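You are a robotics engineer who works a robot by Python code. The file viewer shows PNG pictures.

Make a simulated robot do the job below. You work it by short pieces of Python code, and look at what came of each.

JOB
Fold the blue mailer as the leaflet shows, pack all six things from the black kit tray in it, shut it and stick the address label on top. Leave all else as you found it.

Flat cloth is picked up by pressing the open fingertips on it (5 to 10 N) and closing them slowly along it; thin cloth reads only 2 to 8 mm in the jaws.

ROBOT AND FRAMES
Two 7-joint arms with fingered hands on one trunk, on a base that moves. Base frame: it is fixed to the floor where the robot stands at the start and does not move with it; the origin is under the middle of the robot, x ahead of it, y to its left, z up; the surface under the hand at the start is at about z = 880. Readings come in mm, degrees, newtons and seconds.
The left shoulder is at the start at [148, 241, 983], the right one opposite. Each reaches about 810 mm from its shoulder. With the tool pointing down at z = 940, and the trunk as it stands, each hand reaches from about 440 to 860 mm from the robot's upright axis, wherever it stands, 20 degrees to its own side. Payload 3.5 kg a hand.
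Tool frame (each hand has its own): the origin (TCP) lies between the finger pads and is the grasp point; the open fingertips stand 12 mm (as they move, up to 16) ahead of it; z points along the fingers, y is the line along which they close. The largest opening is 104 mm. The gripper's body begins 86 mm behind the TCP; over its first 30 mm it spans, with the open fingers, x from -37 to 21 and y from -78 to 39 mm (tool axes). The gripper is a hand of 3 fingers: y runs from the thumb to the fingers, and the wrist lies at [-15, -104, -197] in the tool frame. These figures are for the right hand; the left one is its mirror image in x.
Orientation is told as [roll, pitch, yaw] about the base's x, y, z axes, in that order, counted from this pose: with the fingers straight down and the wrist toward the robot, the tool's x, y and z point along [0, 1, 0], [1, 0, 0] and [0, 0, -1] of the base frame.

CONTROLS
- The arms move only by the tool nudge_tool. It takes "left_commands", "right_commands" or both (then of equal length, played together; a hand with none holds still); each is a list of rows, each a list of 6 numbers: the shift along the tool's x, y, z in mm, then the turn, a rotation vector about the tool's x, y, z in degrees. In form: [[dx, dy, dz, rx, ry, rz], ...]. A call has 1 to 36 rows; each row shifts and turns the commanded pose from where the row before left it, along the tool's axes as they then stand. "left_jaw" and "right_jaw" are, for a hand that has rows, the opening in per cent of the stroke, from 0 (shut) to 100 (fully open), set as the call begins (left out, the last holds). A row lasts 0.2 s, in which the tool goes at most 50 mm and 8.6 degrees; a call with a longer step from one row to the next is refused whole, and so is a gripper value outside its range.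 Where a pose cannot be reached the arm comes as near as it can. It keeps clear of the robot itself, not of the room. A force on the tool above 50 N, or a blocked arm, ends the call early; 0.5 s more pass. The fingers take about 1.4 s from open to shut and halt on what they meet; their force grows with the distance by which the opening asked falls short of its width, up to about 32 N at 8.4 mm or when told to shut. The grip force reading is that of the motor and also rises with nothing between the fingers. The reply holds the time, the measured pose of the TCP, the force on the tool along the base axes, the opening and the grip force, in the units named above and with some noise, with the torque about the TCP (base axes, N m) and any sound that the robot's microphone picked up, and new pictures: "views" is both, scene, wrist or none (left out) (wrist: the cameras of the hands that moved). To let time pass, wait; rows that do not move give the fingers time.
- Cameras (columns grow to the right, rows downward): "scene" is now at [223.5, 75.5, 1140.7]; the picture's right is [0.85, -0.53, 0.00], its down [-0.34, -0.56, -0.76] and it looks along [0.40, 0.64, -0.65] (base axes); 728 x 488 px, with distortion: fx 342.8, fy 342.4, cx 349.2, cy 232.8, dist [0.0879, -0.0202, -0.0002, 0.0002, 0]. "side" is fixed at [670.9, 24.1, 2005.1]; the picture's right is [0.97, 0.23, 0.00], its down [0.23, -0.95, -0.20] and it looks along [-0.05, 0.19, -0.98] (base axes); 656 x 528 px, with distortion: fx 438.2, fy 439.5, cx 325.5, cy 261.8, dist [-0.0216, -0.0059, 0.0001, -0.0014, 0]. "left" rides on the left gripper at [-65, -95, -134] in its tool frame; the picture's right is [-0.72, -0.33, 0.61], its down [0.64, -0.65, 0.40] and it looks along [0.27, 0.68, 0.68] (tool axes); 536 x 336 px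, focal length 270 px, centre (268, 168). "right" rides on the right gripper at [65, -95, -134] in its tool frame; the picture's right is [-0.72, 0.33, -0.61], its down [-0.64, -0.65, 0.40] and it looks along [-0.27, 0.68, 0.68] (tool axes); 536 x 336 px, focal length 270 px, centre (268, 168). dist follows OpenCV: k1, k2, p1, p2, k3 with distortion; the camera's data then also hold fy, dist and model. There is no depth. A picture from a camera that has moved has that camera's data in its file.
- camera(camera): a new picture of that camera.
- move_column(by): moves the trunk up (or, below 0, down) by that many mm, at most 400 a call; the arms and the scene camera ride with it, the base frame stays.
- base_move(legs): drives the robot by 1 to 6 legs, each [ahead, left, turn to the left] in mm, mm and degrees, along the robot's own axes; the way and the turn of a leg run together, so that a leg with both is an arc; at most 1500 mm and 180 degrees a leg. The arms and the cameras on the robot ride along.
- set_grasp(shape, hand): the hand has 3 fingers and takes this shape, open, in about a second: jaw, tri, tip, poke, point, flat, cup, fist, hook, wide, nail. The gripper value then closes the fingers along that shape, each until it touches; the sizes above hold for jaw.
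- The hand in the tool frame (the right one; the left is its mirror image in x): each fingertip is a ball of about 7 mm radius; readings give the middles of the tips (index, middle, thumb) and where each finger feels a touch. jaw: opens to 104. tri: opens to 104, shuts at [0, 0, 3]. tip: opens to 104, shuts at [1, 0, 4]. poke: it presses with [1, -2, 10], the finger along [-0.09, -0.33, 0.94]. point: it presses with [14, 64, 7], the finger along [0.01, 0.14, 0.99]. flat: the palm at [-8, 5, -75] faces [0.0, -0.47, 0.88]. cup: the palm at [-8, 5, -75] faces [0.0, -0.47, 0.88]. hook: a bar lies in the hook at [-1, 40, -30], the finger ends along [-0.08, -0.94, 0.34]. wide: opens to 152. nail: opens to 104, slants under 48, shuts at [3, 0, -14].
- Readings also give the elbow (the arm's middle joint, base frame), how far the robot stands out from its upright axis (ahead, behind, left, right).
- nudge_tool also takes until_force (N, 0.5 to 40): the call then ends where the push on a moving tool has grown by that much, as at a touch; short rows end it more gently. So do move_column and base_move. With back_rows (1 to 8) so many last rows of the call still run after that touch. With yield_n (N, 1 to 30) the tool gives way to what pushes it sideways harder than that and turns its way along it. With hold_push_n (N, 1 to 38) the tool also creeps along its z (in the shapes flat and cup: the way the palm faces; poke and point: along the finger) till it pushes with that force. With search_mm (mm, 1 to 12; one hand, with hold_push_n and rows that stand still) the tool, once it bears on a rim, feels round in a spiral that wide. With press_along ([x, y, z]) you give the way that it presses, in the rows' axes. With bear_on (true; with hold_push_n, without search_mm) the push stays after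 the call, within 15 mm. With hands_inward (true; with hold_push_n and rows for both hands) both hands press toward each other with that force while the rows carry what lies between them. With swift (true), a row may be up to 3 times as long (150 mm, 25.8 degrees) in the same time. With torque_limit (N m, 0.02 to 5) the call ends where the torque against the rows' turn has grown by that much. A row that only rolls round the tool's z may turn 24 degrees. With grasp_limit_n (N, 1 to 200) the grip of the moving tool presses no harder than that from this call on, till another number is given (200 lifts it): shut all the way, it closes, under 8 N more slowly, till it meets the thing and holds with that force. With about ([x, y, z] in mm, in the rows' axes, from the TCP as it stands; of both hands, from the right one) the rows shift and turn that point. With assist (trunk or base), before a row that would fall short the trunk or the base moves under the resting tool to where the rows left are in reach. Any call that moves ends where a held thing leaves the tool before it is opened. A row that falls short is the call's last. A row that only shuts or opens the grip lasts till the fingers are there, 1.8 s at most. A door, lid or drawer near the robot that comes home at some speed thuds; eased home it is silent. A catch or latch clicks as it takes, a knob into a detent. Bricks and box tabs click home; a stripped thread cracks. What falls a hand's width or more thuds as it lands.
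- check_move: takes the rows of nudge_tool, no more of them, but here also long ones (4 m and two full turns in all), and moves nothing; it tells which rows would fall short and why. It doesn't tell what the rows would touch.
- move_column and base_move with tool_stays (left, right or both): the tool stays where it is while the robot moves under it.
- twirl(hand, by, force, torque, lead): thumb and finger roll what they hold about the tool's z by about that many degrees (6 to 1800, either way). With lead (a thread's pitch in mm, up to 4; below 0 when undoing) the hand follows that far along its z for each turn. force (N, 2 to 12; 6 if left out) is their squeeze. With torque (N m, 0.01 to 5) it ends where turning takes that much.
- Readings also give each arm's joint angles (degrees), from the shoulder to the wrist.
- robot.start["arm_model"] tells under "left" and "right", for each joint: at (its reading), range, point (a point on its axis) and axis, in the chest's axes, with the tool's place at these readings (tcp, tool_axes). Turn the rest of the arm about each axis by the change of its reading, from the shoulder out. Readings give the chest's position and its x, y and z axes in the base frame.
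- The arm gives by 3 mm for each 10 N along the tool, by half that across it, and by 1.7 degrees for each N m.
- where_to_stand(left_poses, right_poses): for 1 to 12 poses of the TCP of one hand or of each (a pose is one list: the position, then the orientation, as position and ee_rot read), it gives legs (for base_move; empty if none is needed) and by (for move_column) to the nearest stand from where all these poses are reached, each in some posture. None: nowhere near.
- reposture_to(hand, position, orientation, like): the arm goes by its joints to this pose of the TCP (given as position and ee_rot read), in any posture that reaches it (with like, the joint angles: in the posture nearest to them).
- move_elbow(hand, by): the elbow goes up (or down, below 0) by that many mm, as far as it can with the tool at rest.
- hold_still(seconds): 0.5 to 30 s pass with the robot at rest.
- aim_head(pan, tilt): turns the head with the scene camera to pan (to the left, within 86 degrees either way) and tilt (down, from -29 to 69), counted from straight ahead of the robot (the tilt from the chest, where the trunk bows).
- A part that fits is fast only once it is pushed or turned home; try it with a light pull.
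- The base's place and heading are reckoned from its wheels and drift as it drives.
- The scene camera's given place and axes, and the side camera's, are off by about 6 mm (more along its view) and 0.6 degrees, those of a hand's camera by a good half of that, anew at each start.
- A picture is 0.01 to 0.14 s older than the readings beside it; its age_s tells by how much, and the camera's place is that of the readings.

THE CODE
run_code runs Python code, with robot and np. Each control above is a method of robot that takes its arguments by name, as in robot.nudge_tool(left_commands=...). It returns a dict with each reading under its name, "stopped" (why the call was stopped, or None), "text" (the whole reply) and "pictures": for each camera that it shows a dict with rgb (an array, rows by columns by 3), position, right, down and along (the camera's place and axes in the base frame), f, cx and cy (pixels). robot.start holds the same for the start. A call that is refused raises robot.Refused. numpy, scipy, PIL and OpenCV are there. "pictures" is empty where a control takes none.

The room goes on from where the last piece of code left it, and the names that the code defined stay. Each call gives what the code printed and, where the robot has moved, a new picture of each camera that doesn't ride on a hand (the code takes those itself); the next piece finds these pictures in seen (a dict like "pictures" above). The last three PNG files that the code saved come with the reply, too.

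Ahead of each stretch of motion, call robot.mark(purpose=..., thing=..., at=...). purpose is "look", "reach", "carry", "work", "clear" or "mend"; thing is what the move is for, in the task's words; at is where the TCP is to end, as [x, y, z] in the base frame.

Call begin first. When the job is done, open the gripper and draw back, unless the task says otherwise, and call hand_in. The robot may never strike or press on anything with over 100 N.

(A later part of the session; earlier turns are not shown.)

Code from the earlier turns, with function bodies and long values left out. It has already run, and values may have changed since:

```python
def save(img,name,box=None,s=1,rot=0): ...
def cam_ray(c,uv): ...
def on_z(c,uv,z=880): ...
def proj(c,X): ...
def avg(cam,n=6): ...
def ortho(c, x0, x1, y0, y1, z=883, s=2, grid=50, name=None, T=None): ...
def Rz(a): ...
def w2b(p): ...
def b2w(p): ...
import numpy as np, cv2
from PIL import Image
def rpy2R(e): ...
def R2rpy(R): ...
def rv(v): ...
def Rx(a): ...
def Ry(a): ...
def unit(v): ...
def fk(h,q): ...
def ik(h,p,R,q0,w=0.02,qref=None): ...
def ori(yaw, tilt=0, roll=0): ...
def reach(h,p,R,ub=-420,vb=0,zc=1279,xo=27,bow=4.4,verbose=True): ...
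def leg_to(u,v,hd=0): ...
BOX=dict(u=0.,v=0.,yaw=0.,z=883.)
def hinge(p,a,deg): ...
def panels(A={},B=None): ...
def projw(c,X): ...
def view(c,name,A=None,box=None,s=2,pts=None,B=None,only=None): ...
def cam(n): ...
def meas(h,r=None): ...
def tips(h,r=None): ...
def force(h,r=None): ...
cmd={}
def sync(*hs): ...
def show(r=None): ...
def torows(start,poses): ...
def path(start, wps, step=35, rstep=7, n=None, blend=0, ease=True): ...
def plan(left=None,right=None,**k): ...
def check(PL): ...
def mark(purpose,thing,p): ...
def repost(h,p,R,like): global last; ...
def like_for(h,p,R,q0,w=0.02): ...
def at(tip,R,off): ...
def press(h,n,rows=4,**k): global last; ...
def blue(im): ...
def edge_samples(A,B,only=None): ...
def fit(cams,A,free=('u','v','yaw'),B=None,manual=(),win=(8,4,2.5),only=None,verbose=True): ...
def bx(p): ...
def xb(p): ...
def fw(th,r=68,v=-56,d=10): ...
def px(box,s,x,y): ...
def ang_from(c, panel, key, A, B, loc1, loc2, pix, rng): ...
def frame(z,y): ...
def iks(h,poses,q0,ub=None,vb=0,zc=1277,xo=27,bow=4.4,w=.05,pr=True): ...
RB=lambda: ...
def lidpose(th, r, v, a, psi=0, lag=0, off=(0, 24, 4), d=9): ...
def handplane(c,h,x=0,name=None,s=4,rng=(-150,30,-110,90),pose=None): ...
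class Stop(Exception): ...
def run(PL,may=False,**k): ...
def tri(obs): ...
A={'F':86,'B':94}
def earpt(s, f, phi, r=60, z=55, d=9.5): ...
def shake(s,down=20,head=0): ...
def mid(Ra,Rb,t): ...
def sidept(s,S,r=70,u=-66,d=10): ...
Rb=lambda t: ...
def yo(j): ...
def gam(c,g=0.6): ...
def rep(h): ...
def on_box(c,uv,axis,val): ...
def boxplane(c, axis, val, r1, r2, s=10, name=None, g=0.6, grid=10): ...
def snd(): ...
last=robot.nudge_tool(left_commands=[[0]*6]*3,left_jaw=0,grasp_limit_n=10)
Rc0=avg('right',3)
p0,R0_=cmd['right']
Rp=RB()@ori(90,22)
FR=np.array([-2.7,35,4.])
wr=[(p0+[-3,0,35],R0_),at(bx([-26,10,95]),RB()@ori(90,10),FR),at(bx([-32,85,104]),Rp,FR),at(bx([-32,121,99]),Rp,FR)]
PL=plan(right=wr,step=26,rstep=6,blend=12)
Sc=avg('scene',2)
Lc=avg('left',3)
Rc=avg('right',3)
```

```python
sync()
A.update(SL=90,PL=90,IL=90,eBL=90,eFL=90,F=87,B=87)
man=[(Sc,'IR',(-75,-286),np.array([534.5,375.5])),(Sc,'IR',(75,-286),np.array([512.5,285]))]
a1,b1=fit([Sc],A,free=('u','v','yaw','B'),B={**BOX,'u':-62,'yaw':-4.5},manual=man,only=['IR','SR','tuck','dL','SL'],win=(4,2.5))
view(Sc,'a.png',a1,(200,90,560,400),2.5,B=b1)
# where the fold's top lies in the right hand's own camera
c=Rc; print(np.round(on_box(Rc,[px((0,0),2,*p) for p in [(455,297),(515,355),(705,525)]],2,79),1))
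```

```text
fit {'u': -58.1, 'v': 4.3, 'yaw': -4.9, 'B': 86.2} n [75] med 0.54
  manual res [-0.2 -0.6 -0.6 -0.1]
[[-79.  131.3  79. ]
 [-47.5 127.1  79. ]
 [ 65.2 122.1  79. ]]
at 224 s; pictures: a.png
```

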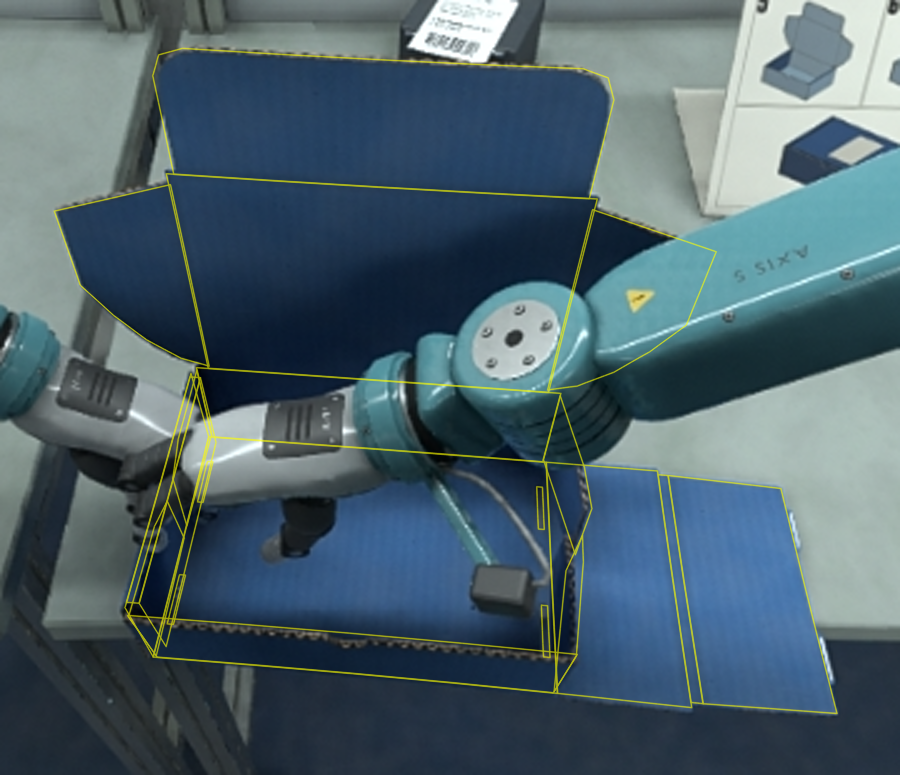

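```python
BOX.update(u=-59.,v=2.5,yaw=-5.)
p0,R0_=cmd['right']; Rc0=Rc
mark('work','left side wall of the mailer',p0+[4,5,-3])
run({'right':[(p0+[1,1,6],R0_),(p0+[4,5.5,7],R0_)]},quiet=True); rep('right')
run({'right':[(p0+[4,5.5,7-2*k],R0_) for k in range(1,11)]},until_force=25,quiet=True); rep('right'); rep('left'); print(snd())
Lc=avg('left',2); Rc=avg('right',3)
view(gam(Lc),'a.png',None,(160,0,440,230),2.5)
Image.fromarray(np.hstack([view(gam(Rc0),None,None,(165,195,245,275),6),view(gam(Rc),None,None,(165,195,245,275),6)])).save('b.png')
```

```text
[[-44.0, 122.0, 94.0], [-28.0, 123.0, 94.0], [-35.0, 58.0, 69.0]] [-0.2  0.3  0.1] w 54.0 g 0.0 []
[[-42.0, 124.0, 83.0], [-24.0, 125.0, 82.0], [-32.0, 59.0, 56.0]] [-1.7  0.1 15.5] w 55.1 g 0.0 ['right_touch: [[6.4, 32.4, 7.8], [-11.4, 30.8, 7.5], -]']
[[12.0, 114.0, 10.0], [28.0, 114.0, 12.0], [16.0, 134.0, 8.0]] [ 0.4  1.8 -0.6] w 6.9 g 9.3 ['left_touch: [[-5.4, 8.6, 2.6], [11.2, 10.3, 1.5], [-0.7, -0.3, 4.0]]']
[]
at 227 s; pictures: scene, side, a.png, b.png
```

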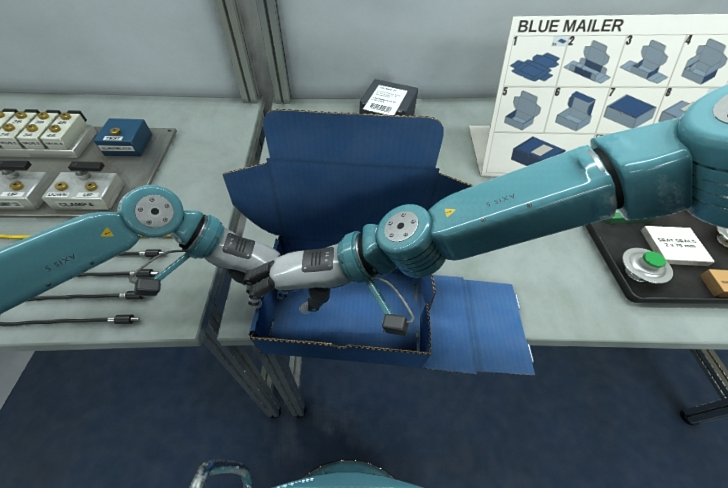

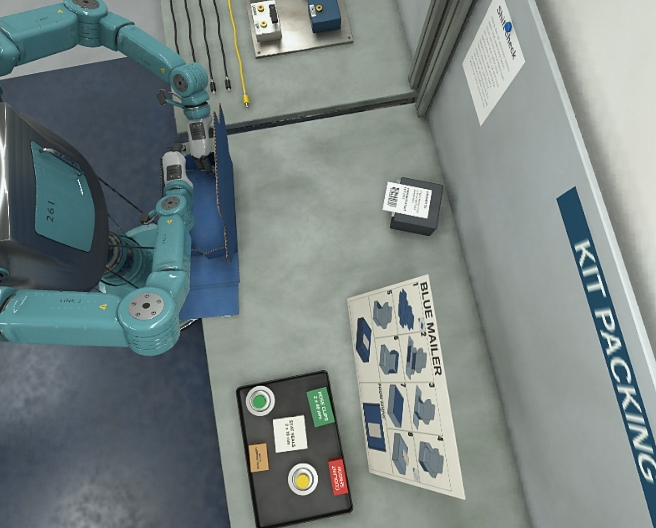

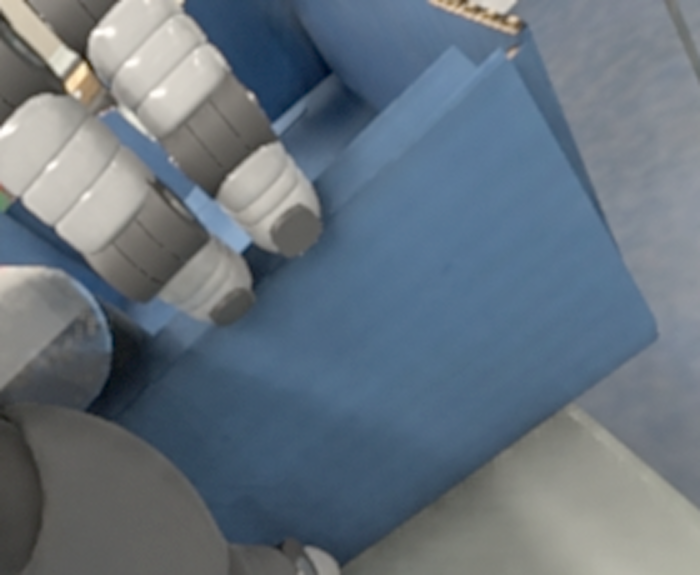

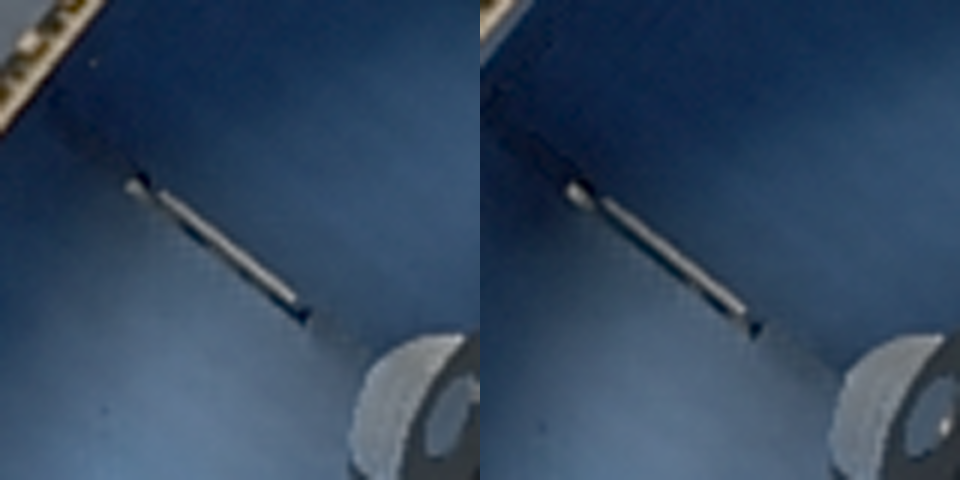

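```python
import inspect
cs=cam('scene'); cd=cam('side'); cl=cam('left'); cr=cam('right')
print(cs.keys())
save(cs['rgb'],'a.png',s=2)
save(cl['rgb'],'b.png',s=2)
save(cr['rgb'],'c.png',s=2)
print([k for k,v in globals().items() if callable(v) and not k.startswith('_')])
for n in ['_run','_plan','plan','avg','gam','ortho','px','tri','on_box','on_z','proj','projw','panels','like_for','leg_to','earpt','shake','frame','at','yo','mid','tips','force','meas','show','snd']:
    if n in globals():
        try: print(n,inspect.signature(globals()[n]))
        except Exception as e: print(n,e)
```

```text
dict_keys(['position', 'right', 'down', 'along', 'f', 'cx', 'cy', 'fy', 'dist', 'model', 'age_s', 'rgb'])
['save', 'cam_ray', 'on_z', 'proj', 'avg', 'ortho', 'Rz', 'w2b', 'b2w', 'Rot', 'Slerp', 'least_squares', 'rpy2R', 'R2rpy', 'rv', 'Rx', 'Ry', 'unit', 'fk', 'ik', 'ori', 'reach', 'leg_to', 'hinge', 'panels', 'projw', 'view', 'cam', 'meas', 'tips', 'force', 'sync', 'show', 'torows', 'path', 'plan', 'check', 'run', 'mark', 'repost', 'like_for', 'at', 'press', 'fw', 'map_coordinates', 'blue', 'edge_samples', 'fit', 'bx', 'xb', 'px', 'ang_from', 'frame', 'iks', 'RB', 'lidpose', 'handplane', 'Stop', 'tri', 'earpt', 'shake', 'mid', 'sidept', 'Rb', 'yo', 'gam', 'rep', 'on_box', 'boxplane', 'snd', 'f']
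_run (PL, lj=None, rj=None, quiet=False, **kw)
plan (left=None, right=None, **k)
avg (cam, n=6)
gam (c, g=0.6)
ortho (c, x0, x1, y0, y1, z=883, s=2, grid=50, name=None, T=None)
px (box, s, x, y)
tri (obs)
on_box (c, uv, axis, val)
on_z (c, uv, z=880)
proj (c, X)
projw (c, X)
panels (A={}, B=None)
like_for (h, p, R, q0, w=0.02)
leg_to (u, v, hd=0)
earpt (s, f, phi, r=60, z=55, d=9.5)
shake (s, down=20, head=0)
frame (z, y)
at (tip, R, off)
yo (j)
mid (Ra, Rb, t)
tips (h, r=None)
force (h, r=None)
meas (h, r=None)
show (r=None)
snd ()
at 227 s; pictures: a.png, b.png, c.png
```

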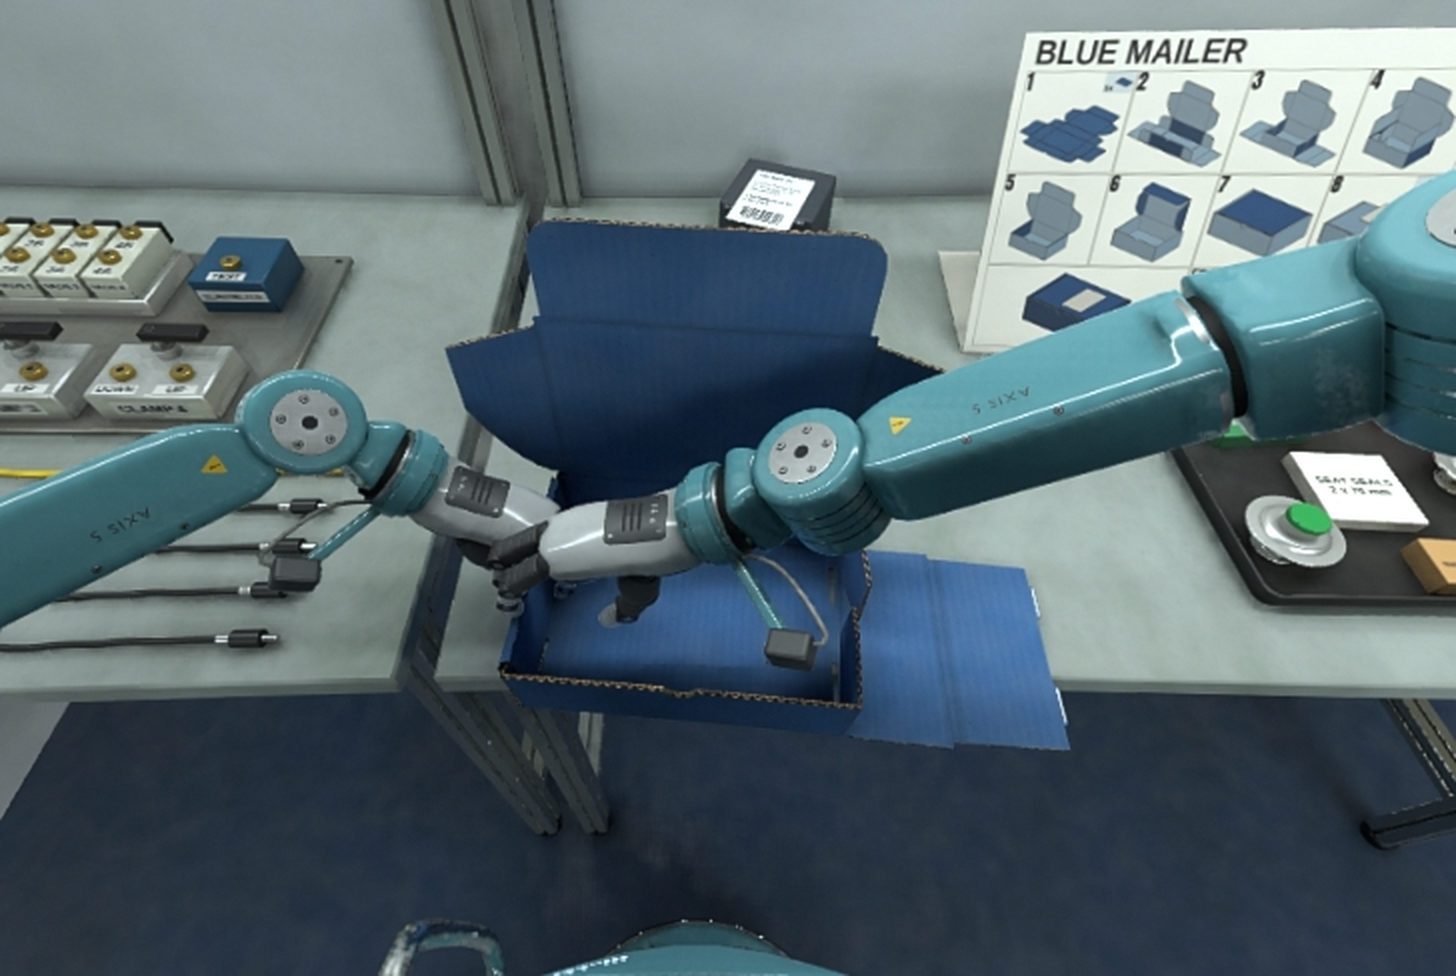

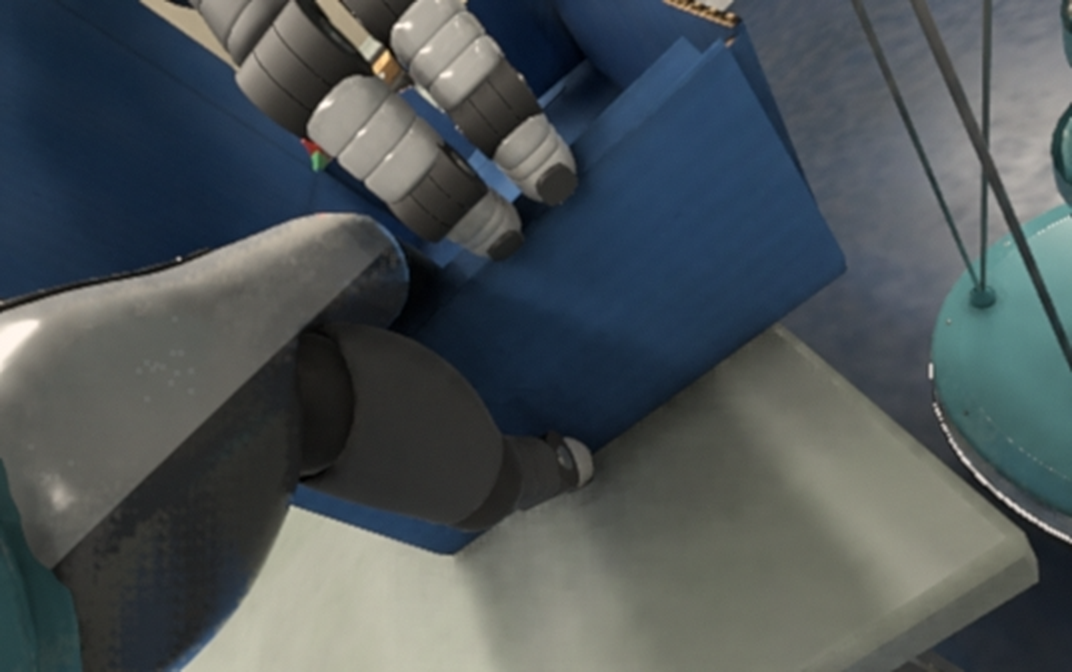

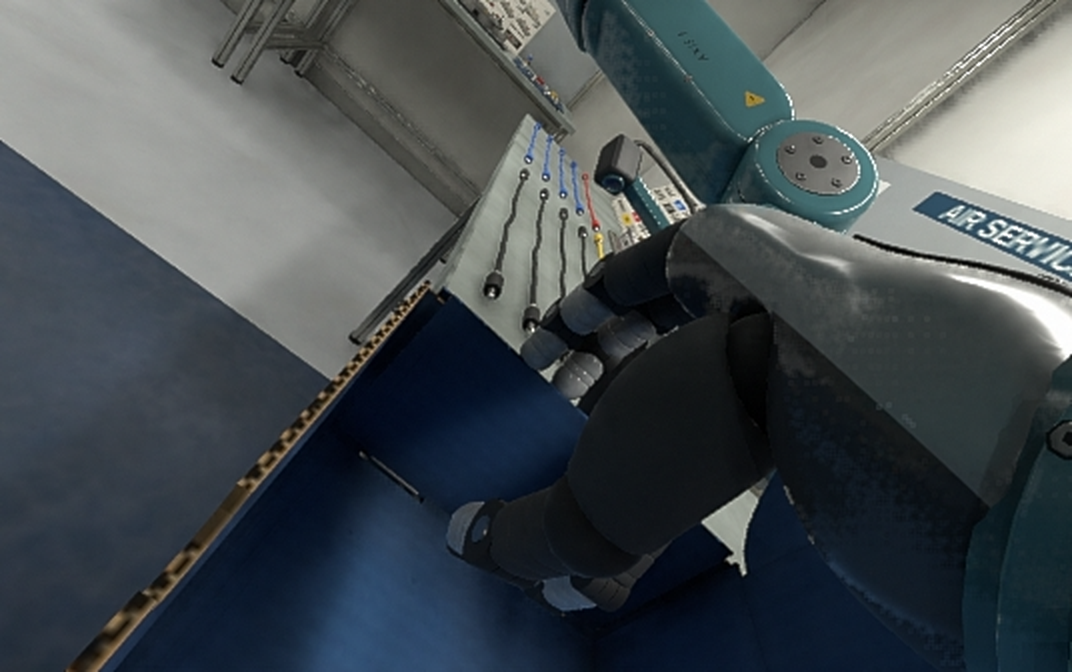

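```python
cr=avg('right',8); cl=avg('left',8); cs=avg('scene',8)
def G(c,g=0.5): return (255*(np.clip(c['rgb'],0,255)/255.)**g).astype(np.uint8)
save(G(cr),'a.png',box=(150,130,330,320),s=6)
save(G(cl,.7),'b.png',box=(200,0,440,200),s=5)
save(G(cs,.6),'c.png',box=(235,260,335,365),s=10)
print(np.round(xb(tips('left')),1)); print(np.round(xb(tips('right')),1))
```

```text
[[ 12.4 113.7   9.9]
 [ 27.6 114.2  11.6]
 [ 15.6 133.8   8.1]]
[[-41.8 124.3  82.7]
 [-24.2 124.8  82.4]
 [-32.3  59.4  56. ]]
at 227 s; pictures: a.png, b.png, c.png
```

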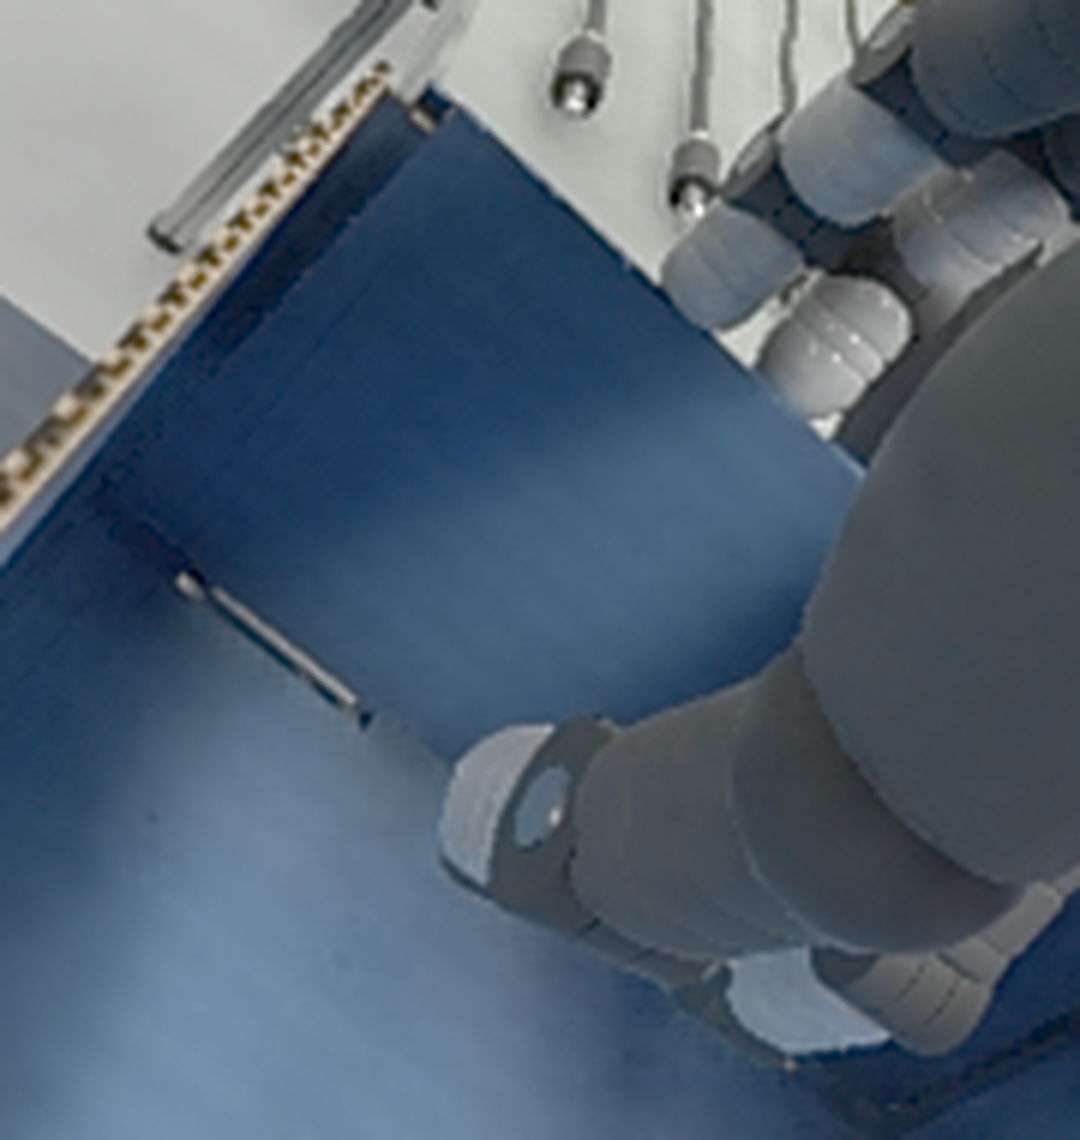

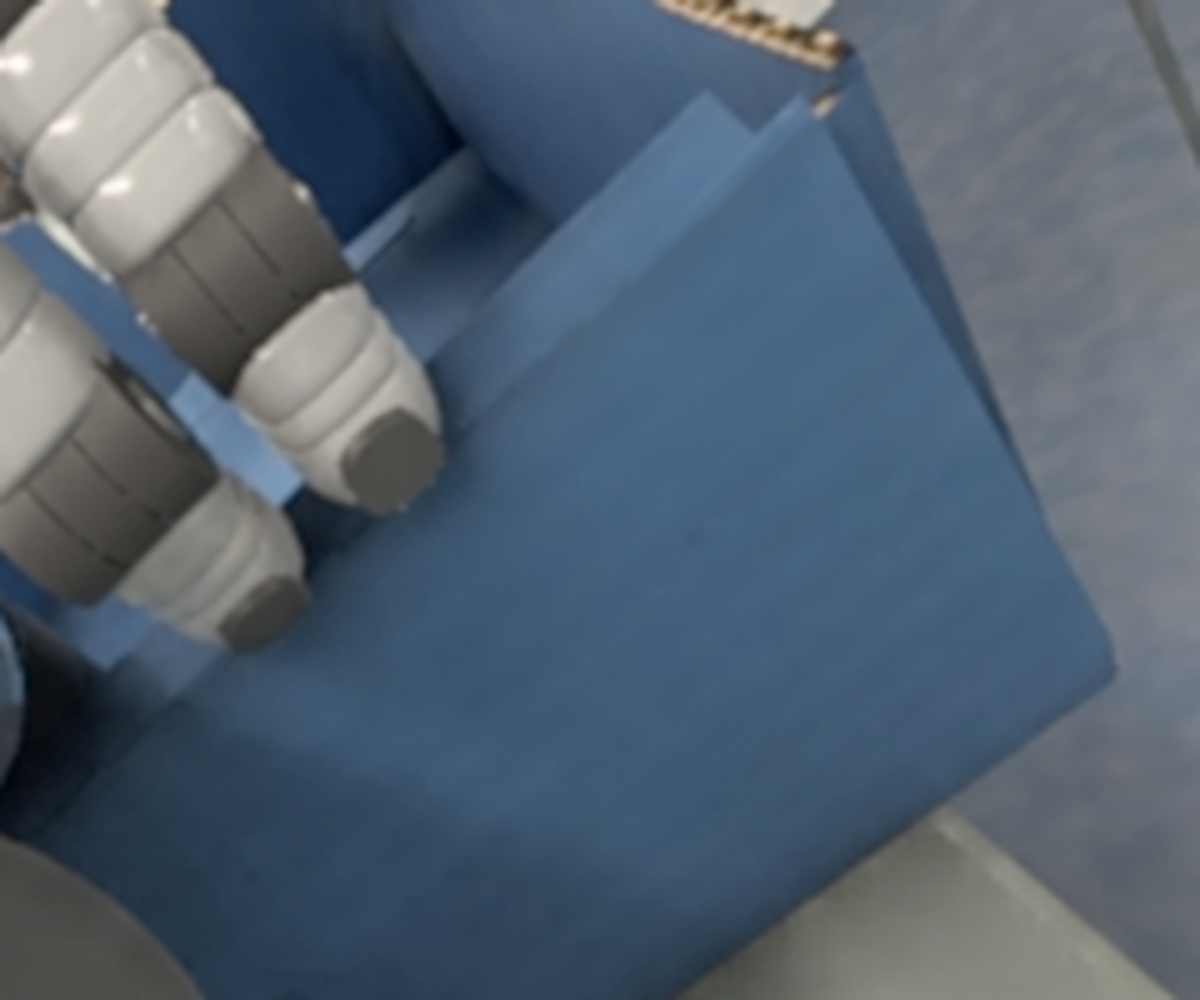

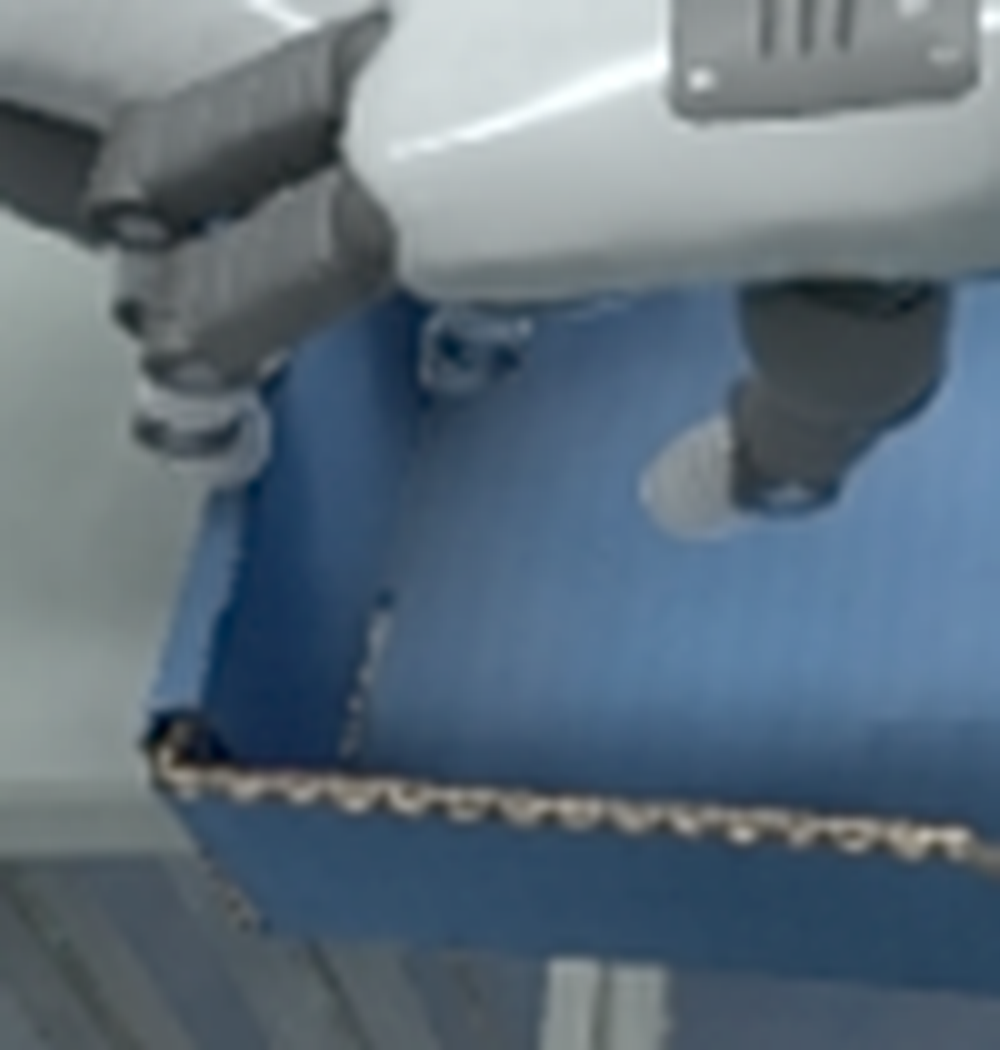

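```python
p,R=cmd['right']; pm,Rm=meas('right'); print(p,pm)
mark('work','left inner panel tabs',pm)
dv=RB()@np.array([0,-4.5,0])
PL=plan(right=[(p+[0,0,7],R),(p+[0,0,7]+dv,R),(p+[0,0,1]+dv,R)],step=5,blend=0)
print(np.round(np.array(PL['right'][0] if isinstance(PL['right'],tuple) else PL['right']),1) if isinstance(PL,dict) else PL)
```

```text
[-84.54453672  95.46240784 956.3       ] [-84.54453672  95.46240784 956.3       ]
Traceback (most recent call last):
  File "code79", line 5, in <module>
    print(np.round(np.array(PL['right'][0] if isinstance(PL['right'],tuple) else PL['right']),1) if isinstance(PL,dict) else PL)
                   ~~~~~~~~^^^^^^^^^^^^^^^^^^^^^^^^^^^^^^^^^^^^^^^^^^^^^^^^^^^^^^^^^^^^^^^^^^
ValueError: setting an array element with a sequence. The requested array has an inhomogeneous shape after 3 dimensions. The detected shape was (5, 2, 3) + inhomogeneous part.
at 227 s; pictures: none, as the robot has not moved
```

```python
p,R=meas('right')
def rowW(h,d,R=None):
    R=meas(h)[1] if R is None else R
    return list(map(float,R.T@np.array(d,float)))+[0,0,0]
dv=RB()@np.array([0,-4.5,0])
last=robot.nudge_tool(right_commands=[rowW('right',[0,0,6]),rowW('right',dv),rowW('right',[0,0,-4])])
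rep('right'); rep('left')
down=list(map(float,R.T@np.array([0,0,-1.])))
last=robot.nudge_tool(right_commands=[[0]*6]*6,hold_push_n=30,bear_on=True,press_along=down)
rep('right'); rep('left'); print(last['text'][:600]); print([k for k in last.keys()])
cr=avg('right',8); cl=avg('left',8)
save(G(cr),'a.png',box=(150,130,330,320),s=6)
save(G(cl,.7),'b.png',box=(200,0,440,200),s=5)
```

```text
[[-43.0, 122.0, 84.0], [-27.0, 123.0, 85.0], [-34.0, 57.0, 58.0]] [-0.1  4.1 12.3] w 55.1 g 0.1 ['right_touch: [[5.7, 32.4, 7.3], [-11.4, 31.5, 7.2], -]']
[[9.0, 112.0, 10.0], [27.0, 112.0, 12.0], [14.0, 132.0, 10.0]] [-0.2 -1.8 -0.4] w 9.0 g 10.4 ['left_touch: [[-6.0, 10.2, 2.4], [11.0, 11.3, 2.2], [-0.1, 1.3, 2.7]]']
[[-42.0, 121.0, 82.0], [-24.0, 122.0, 83.0], [-31.0, 57.0, 54.0]] [-0.5  1.3 31.2] w 55.1 g 0.0 ['right_touch: [[5.5, 32.0, 6.7], [-8.8, 33.5, 10.5], -]']
[[9.0, 112.0, 10.0], [27.0, 112.0, 12.0], [14.0, 132.0, 10.0]] [ 1.1 -1.4  0.7] w 9.4 g 10.1 ['left_touch: [[-6.0, 9.3, 4.0], [11.3, 10.2, 2.0], [-1.4, 0.6, 3.6]]']
time: 230.3
left_position: [242.4, 431.8, 896.6]
left_ee_rot: [0.1, -7.6, -67.5]
left_contact_force: [1.6, -0.8, 0.7]
left_mean force: [1.99, -1.54, 0.21]
left_moment: [0.0, 0.03, -0.01]
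left_gripper_width: 9.4
left_grasp_force: 10.1
left_shape: jaw
left_fingertips: [[-6.8, 14.8, 4.8], [11.0, 15.8, 3.6], [-0.6, -5.2, 2.5]]
left_touch: [[-6.0, 9.3, 4.0], [11.3, 10.2, 2.0], [-1.4, 0.6, 3.6]]
left_joint angles: [46.4, 44.9, -61.7, 96.4, -84.9, 57.9, 119.4]
left_elbow: [-64.3, 626.8, 1114.9]
right_position: [211.0, 378.0, 955.0]
right_ee_rot: [-0.5, -24.5, 113.7]
right_contact_force: [-1.0, 1.0, 3
['stopped', 'text', 'time', 'left_position', 'left_ee_rot', 'left_contact_force', 'left_mean force', 'left_moment', 'left_gripper_width', 'left_grasp_force', 'left_shape', 'left_fingertips', 'left_touch', 'left_joint angles', 'left_elbow', 'right_position', 'right_ee_rot', 'right_contact_force', 'right_mean force', 'right_still pressing with', 'right_moment', 'right_gripper_width', 'right_grasp_force', 'right_shape', 'right_fingertips', 'right_touch', 'right_joint angles', 'right_elbow', "right joints allow a turn about the tool's z of", 'trunk travel left (down, up)', 'robot x, y, heading', 'stands out', 'chest position', 'chest axes', 'head pan, tilt', 'pictures']
at 230 s; pictures: scene, side, a.png, b.png
```

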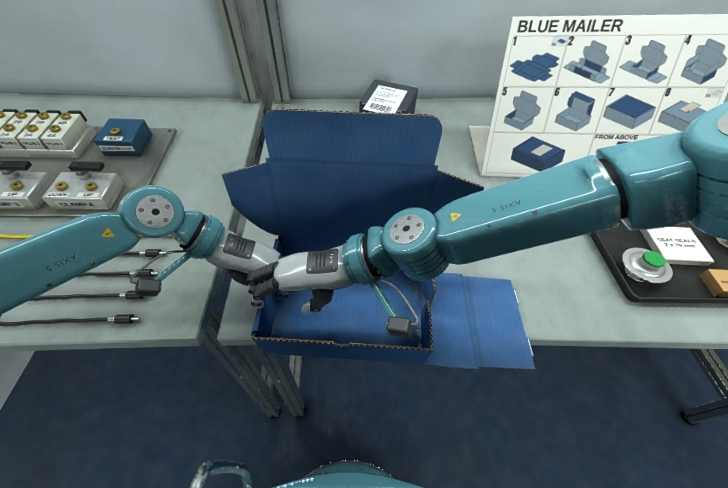

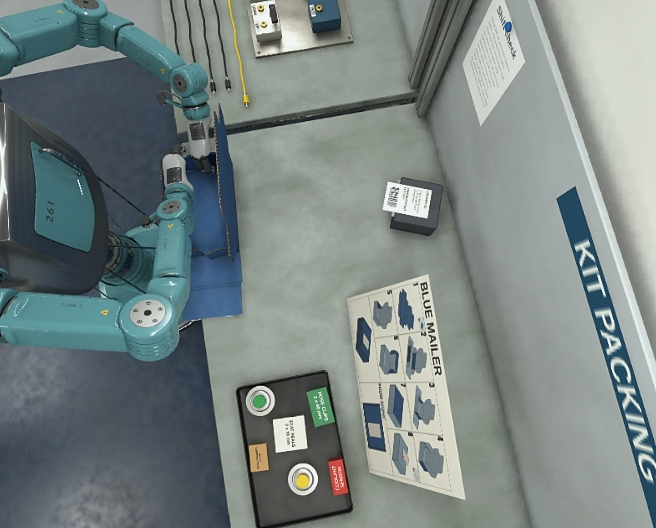

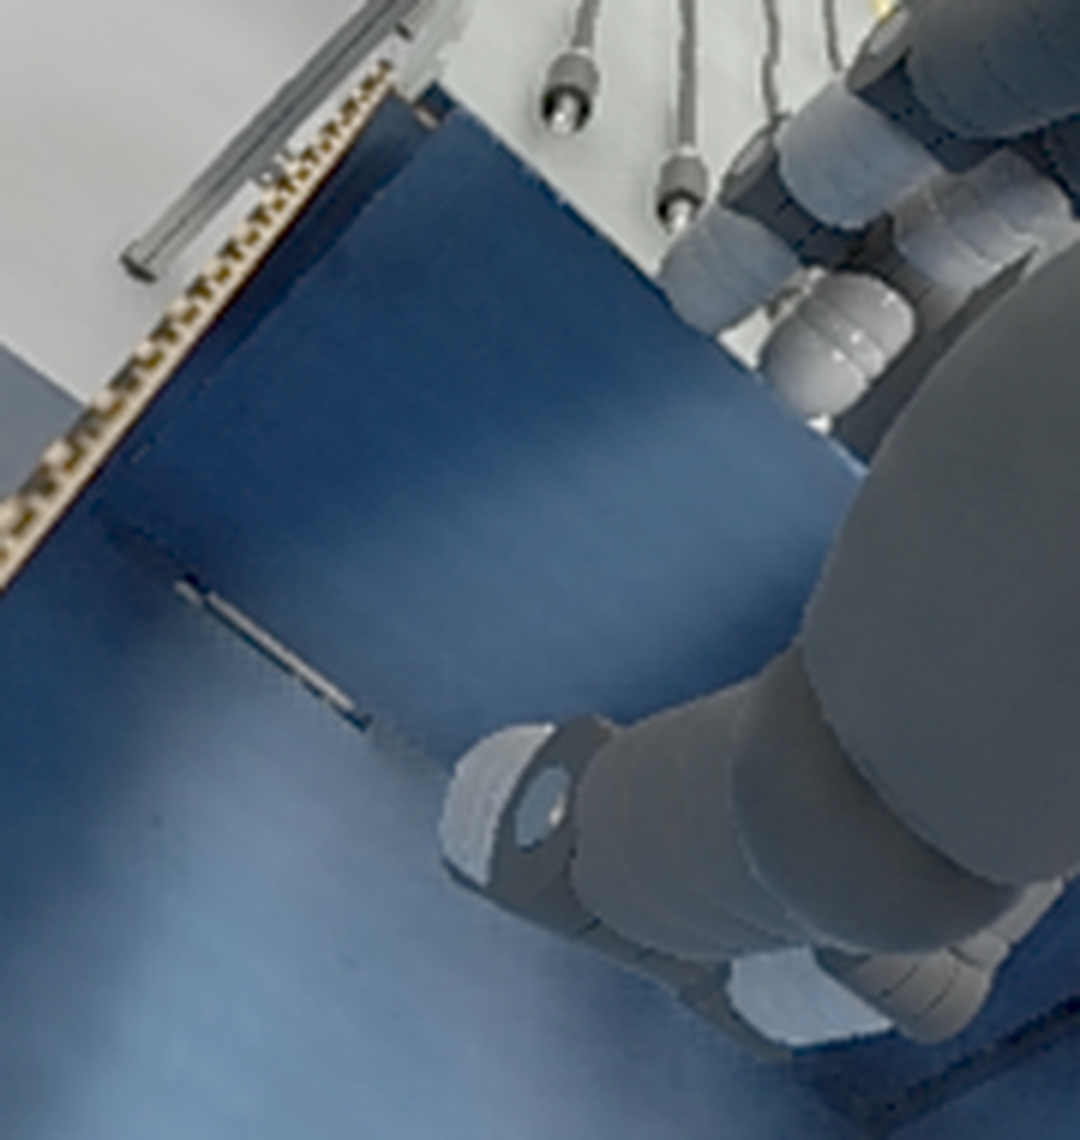

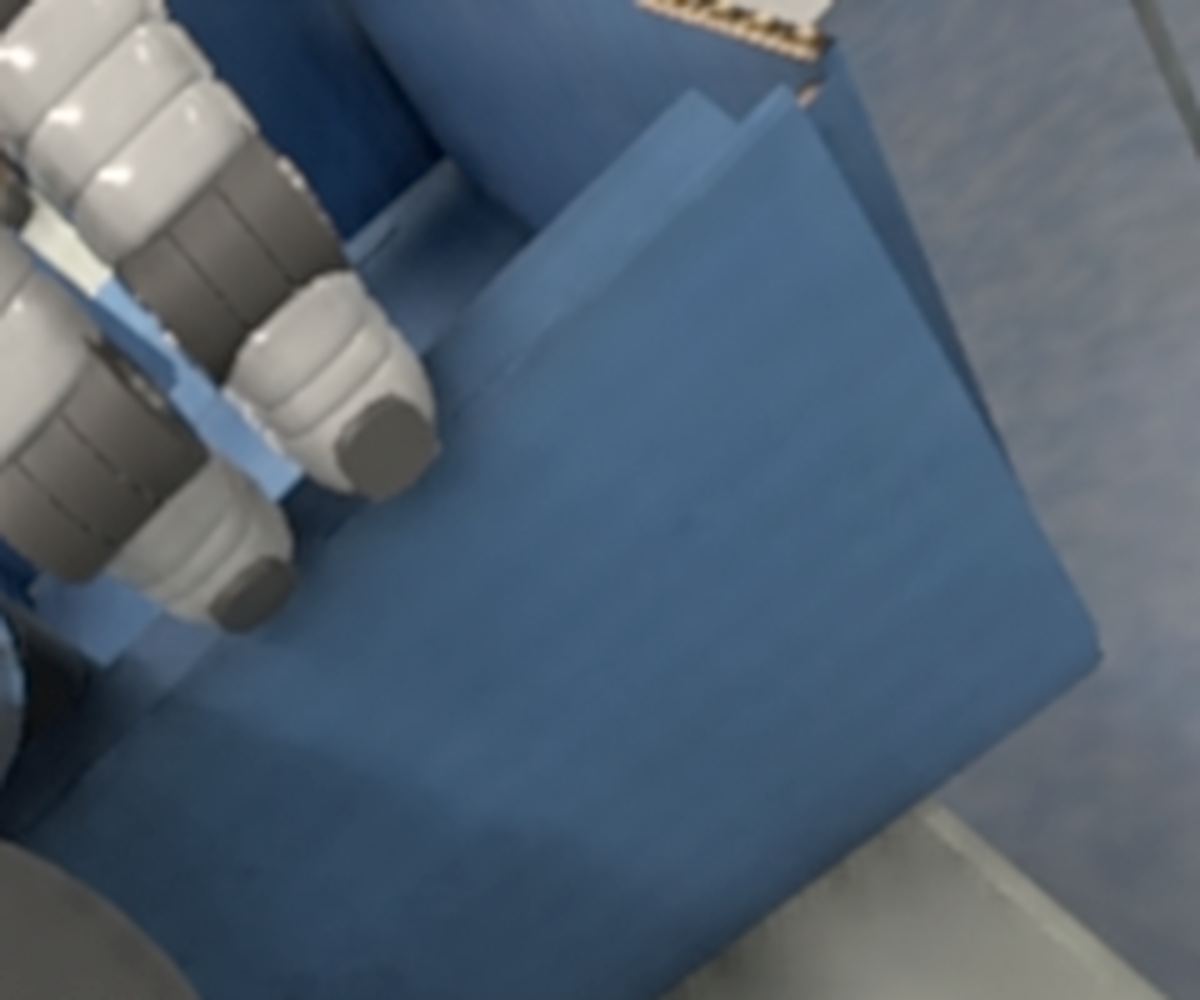

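```python
last=robot.nudge_tool(left_commands=[[0]*6]*3,left_jaw=22)
rep('right'); rep('left'); print([k for k in last.keys() if 'sound' in k or 'heard' in k])
cr=avg('right',8); cl=avg('left',8)
save(G(cr),'a.png',box=(150,130,330,320),s=6)
save(G(cl,.7),'b.png',box=(200,0,440,200),s=5)
```

```text
[[-43.0, 120.0, 83.0], [-25.0, 122.0, 84.0], [-33.0, 58.0, 55.0]] [-0.7  2.5 30.2] w 52.8 g 0.0 ['right_touch: [[5.9, 29.4, 6.9], [-9.3, 32.8, 10.4], -]']
[[10.0, 109.0, 13.0], [26.0, 110.0, 12.0], [14.0, 147.0, 8.0]] [0.4 0.1 1.2] w 23.0 g 0.0 []
[]
at 232 s; pictures: scene, side, a.png, b.png
```

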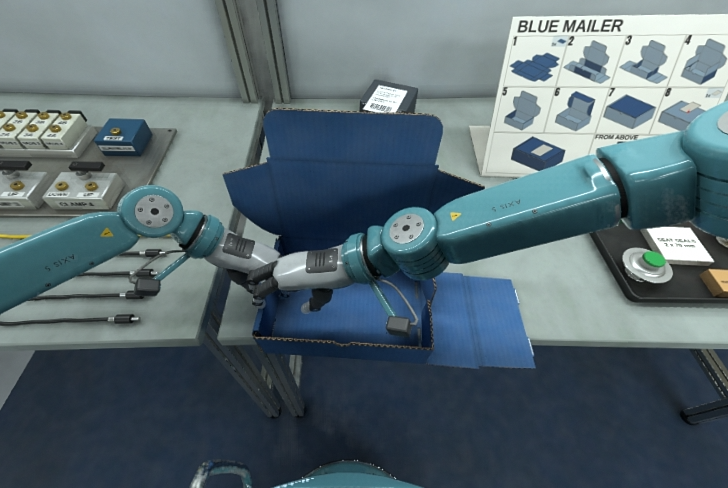

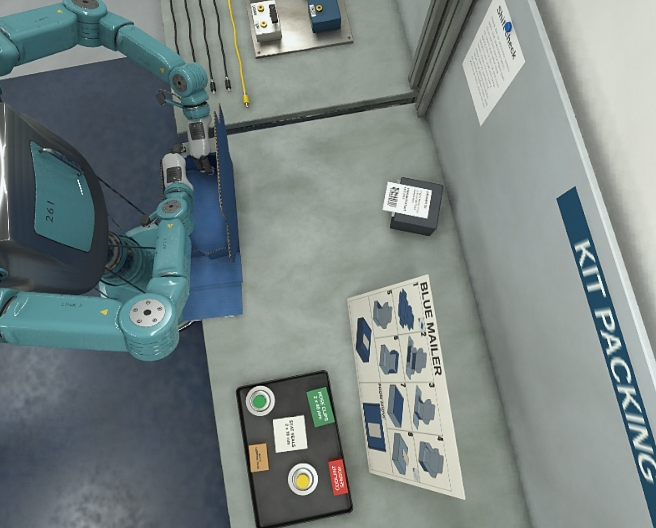

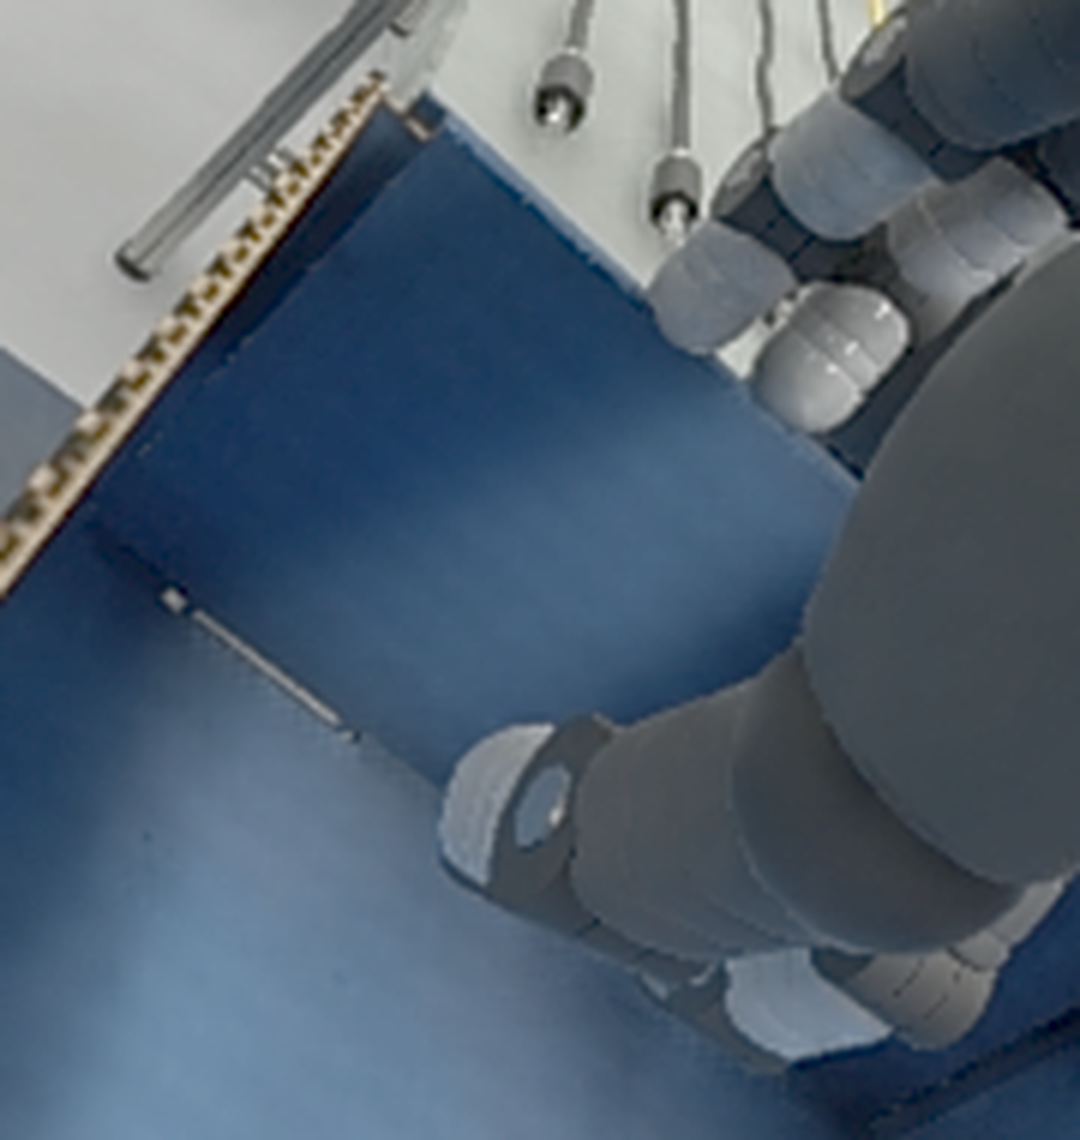

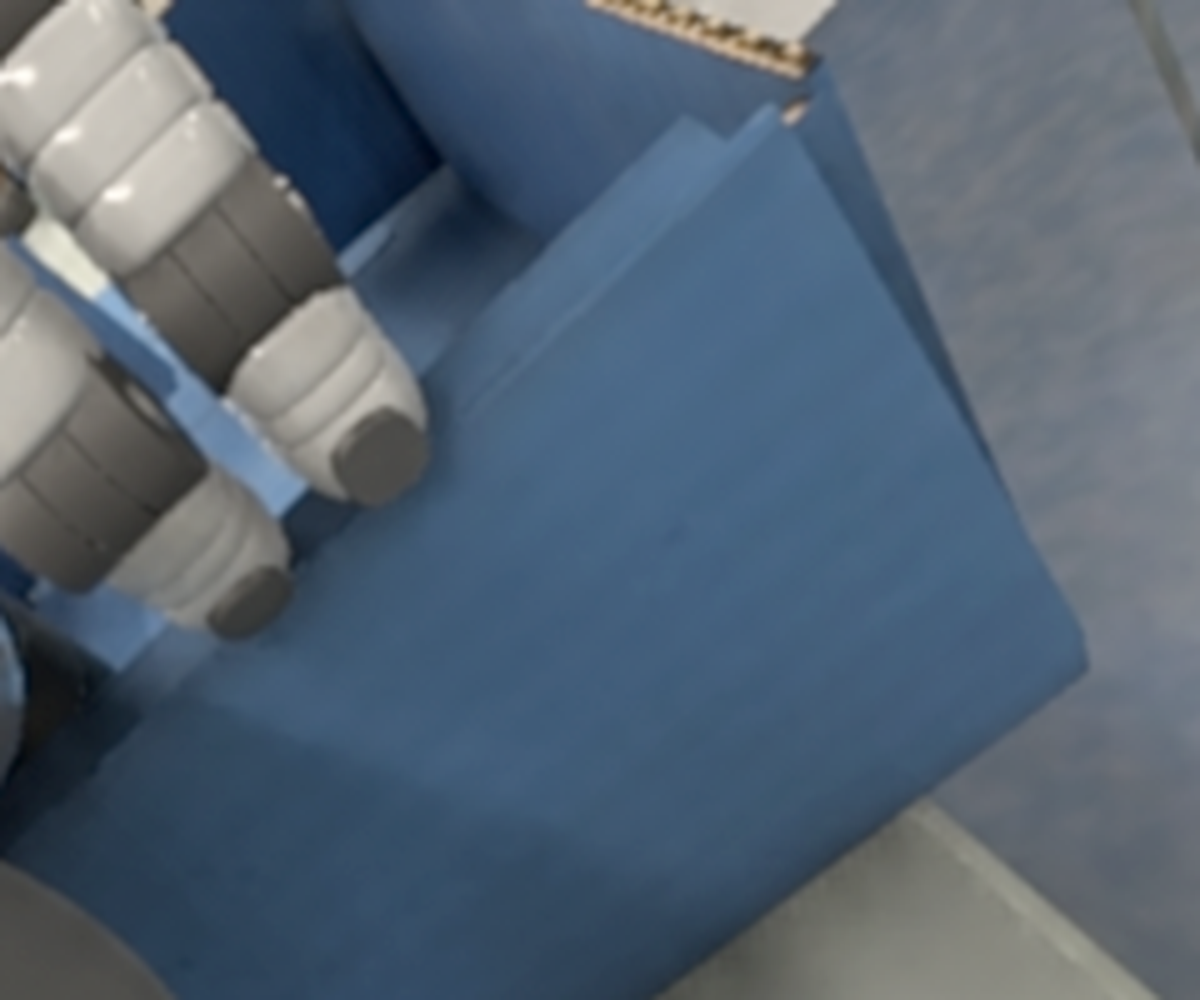

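```python
mark('clear','left side wall',meas('right')[0]+[0,0,12])
last=robot.nudge_tool(right_commands=[rowW('right',[0,0,5])]*5,left_commands=[[0]*6]*5,left_jaw=32)
rep('right'); rep('left'); print([k for k in last.keys() if 'sound' in k or 'heard' in k])
cr=avg('right',8); cl=avg('left',8)
save(G(cr),'a.png',box=(150,130,330,320),s=6)
save(G(cl,.7),'b.png',box=(200,0,440,200),s=5)
```

```text
[[-42.0, 119.0, 90.0], [-25.0, 120.0, 90.0], [-33.0, 56.0, 65.0]] [0.1 1.2 1.5] w 51.2 g 0.0 []
[[10.0, 104.0, 12.0], [28.0, 105.0, 13.0], [16.0, 152.0, 7.0]] [-0.  -1.2 -1.4] w 31.9 g 0.1 ['left_touch: [[-11.1, 23.3, -62.5], -, -]']
[]
at 234 s; pictures: scene, side, a.png, b.png
```

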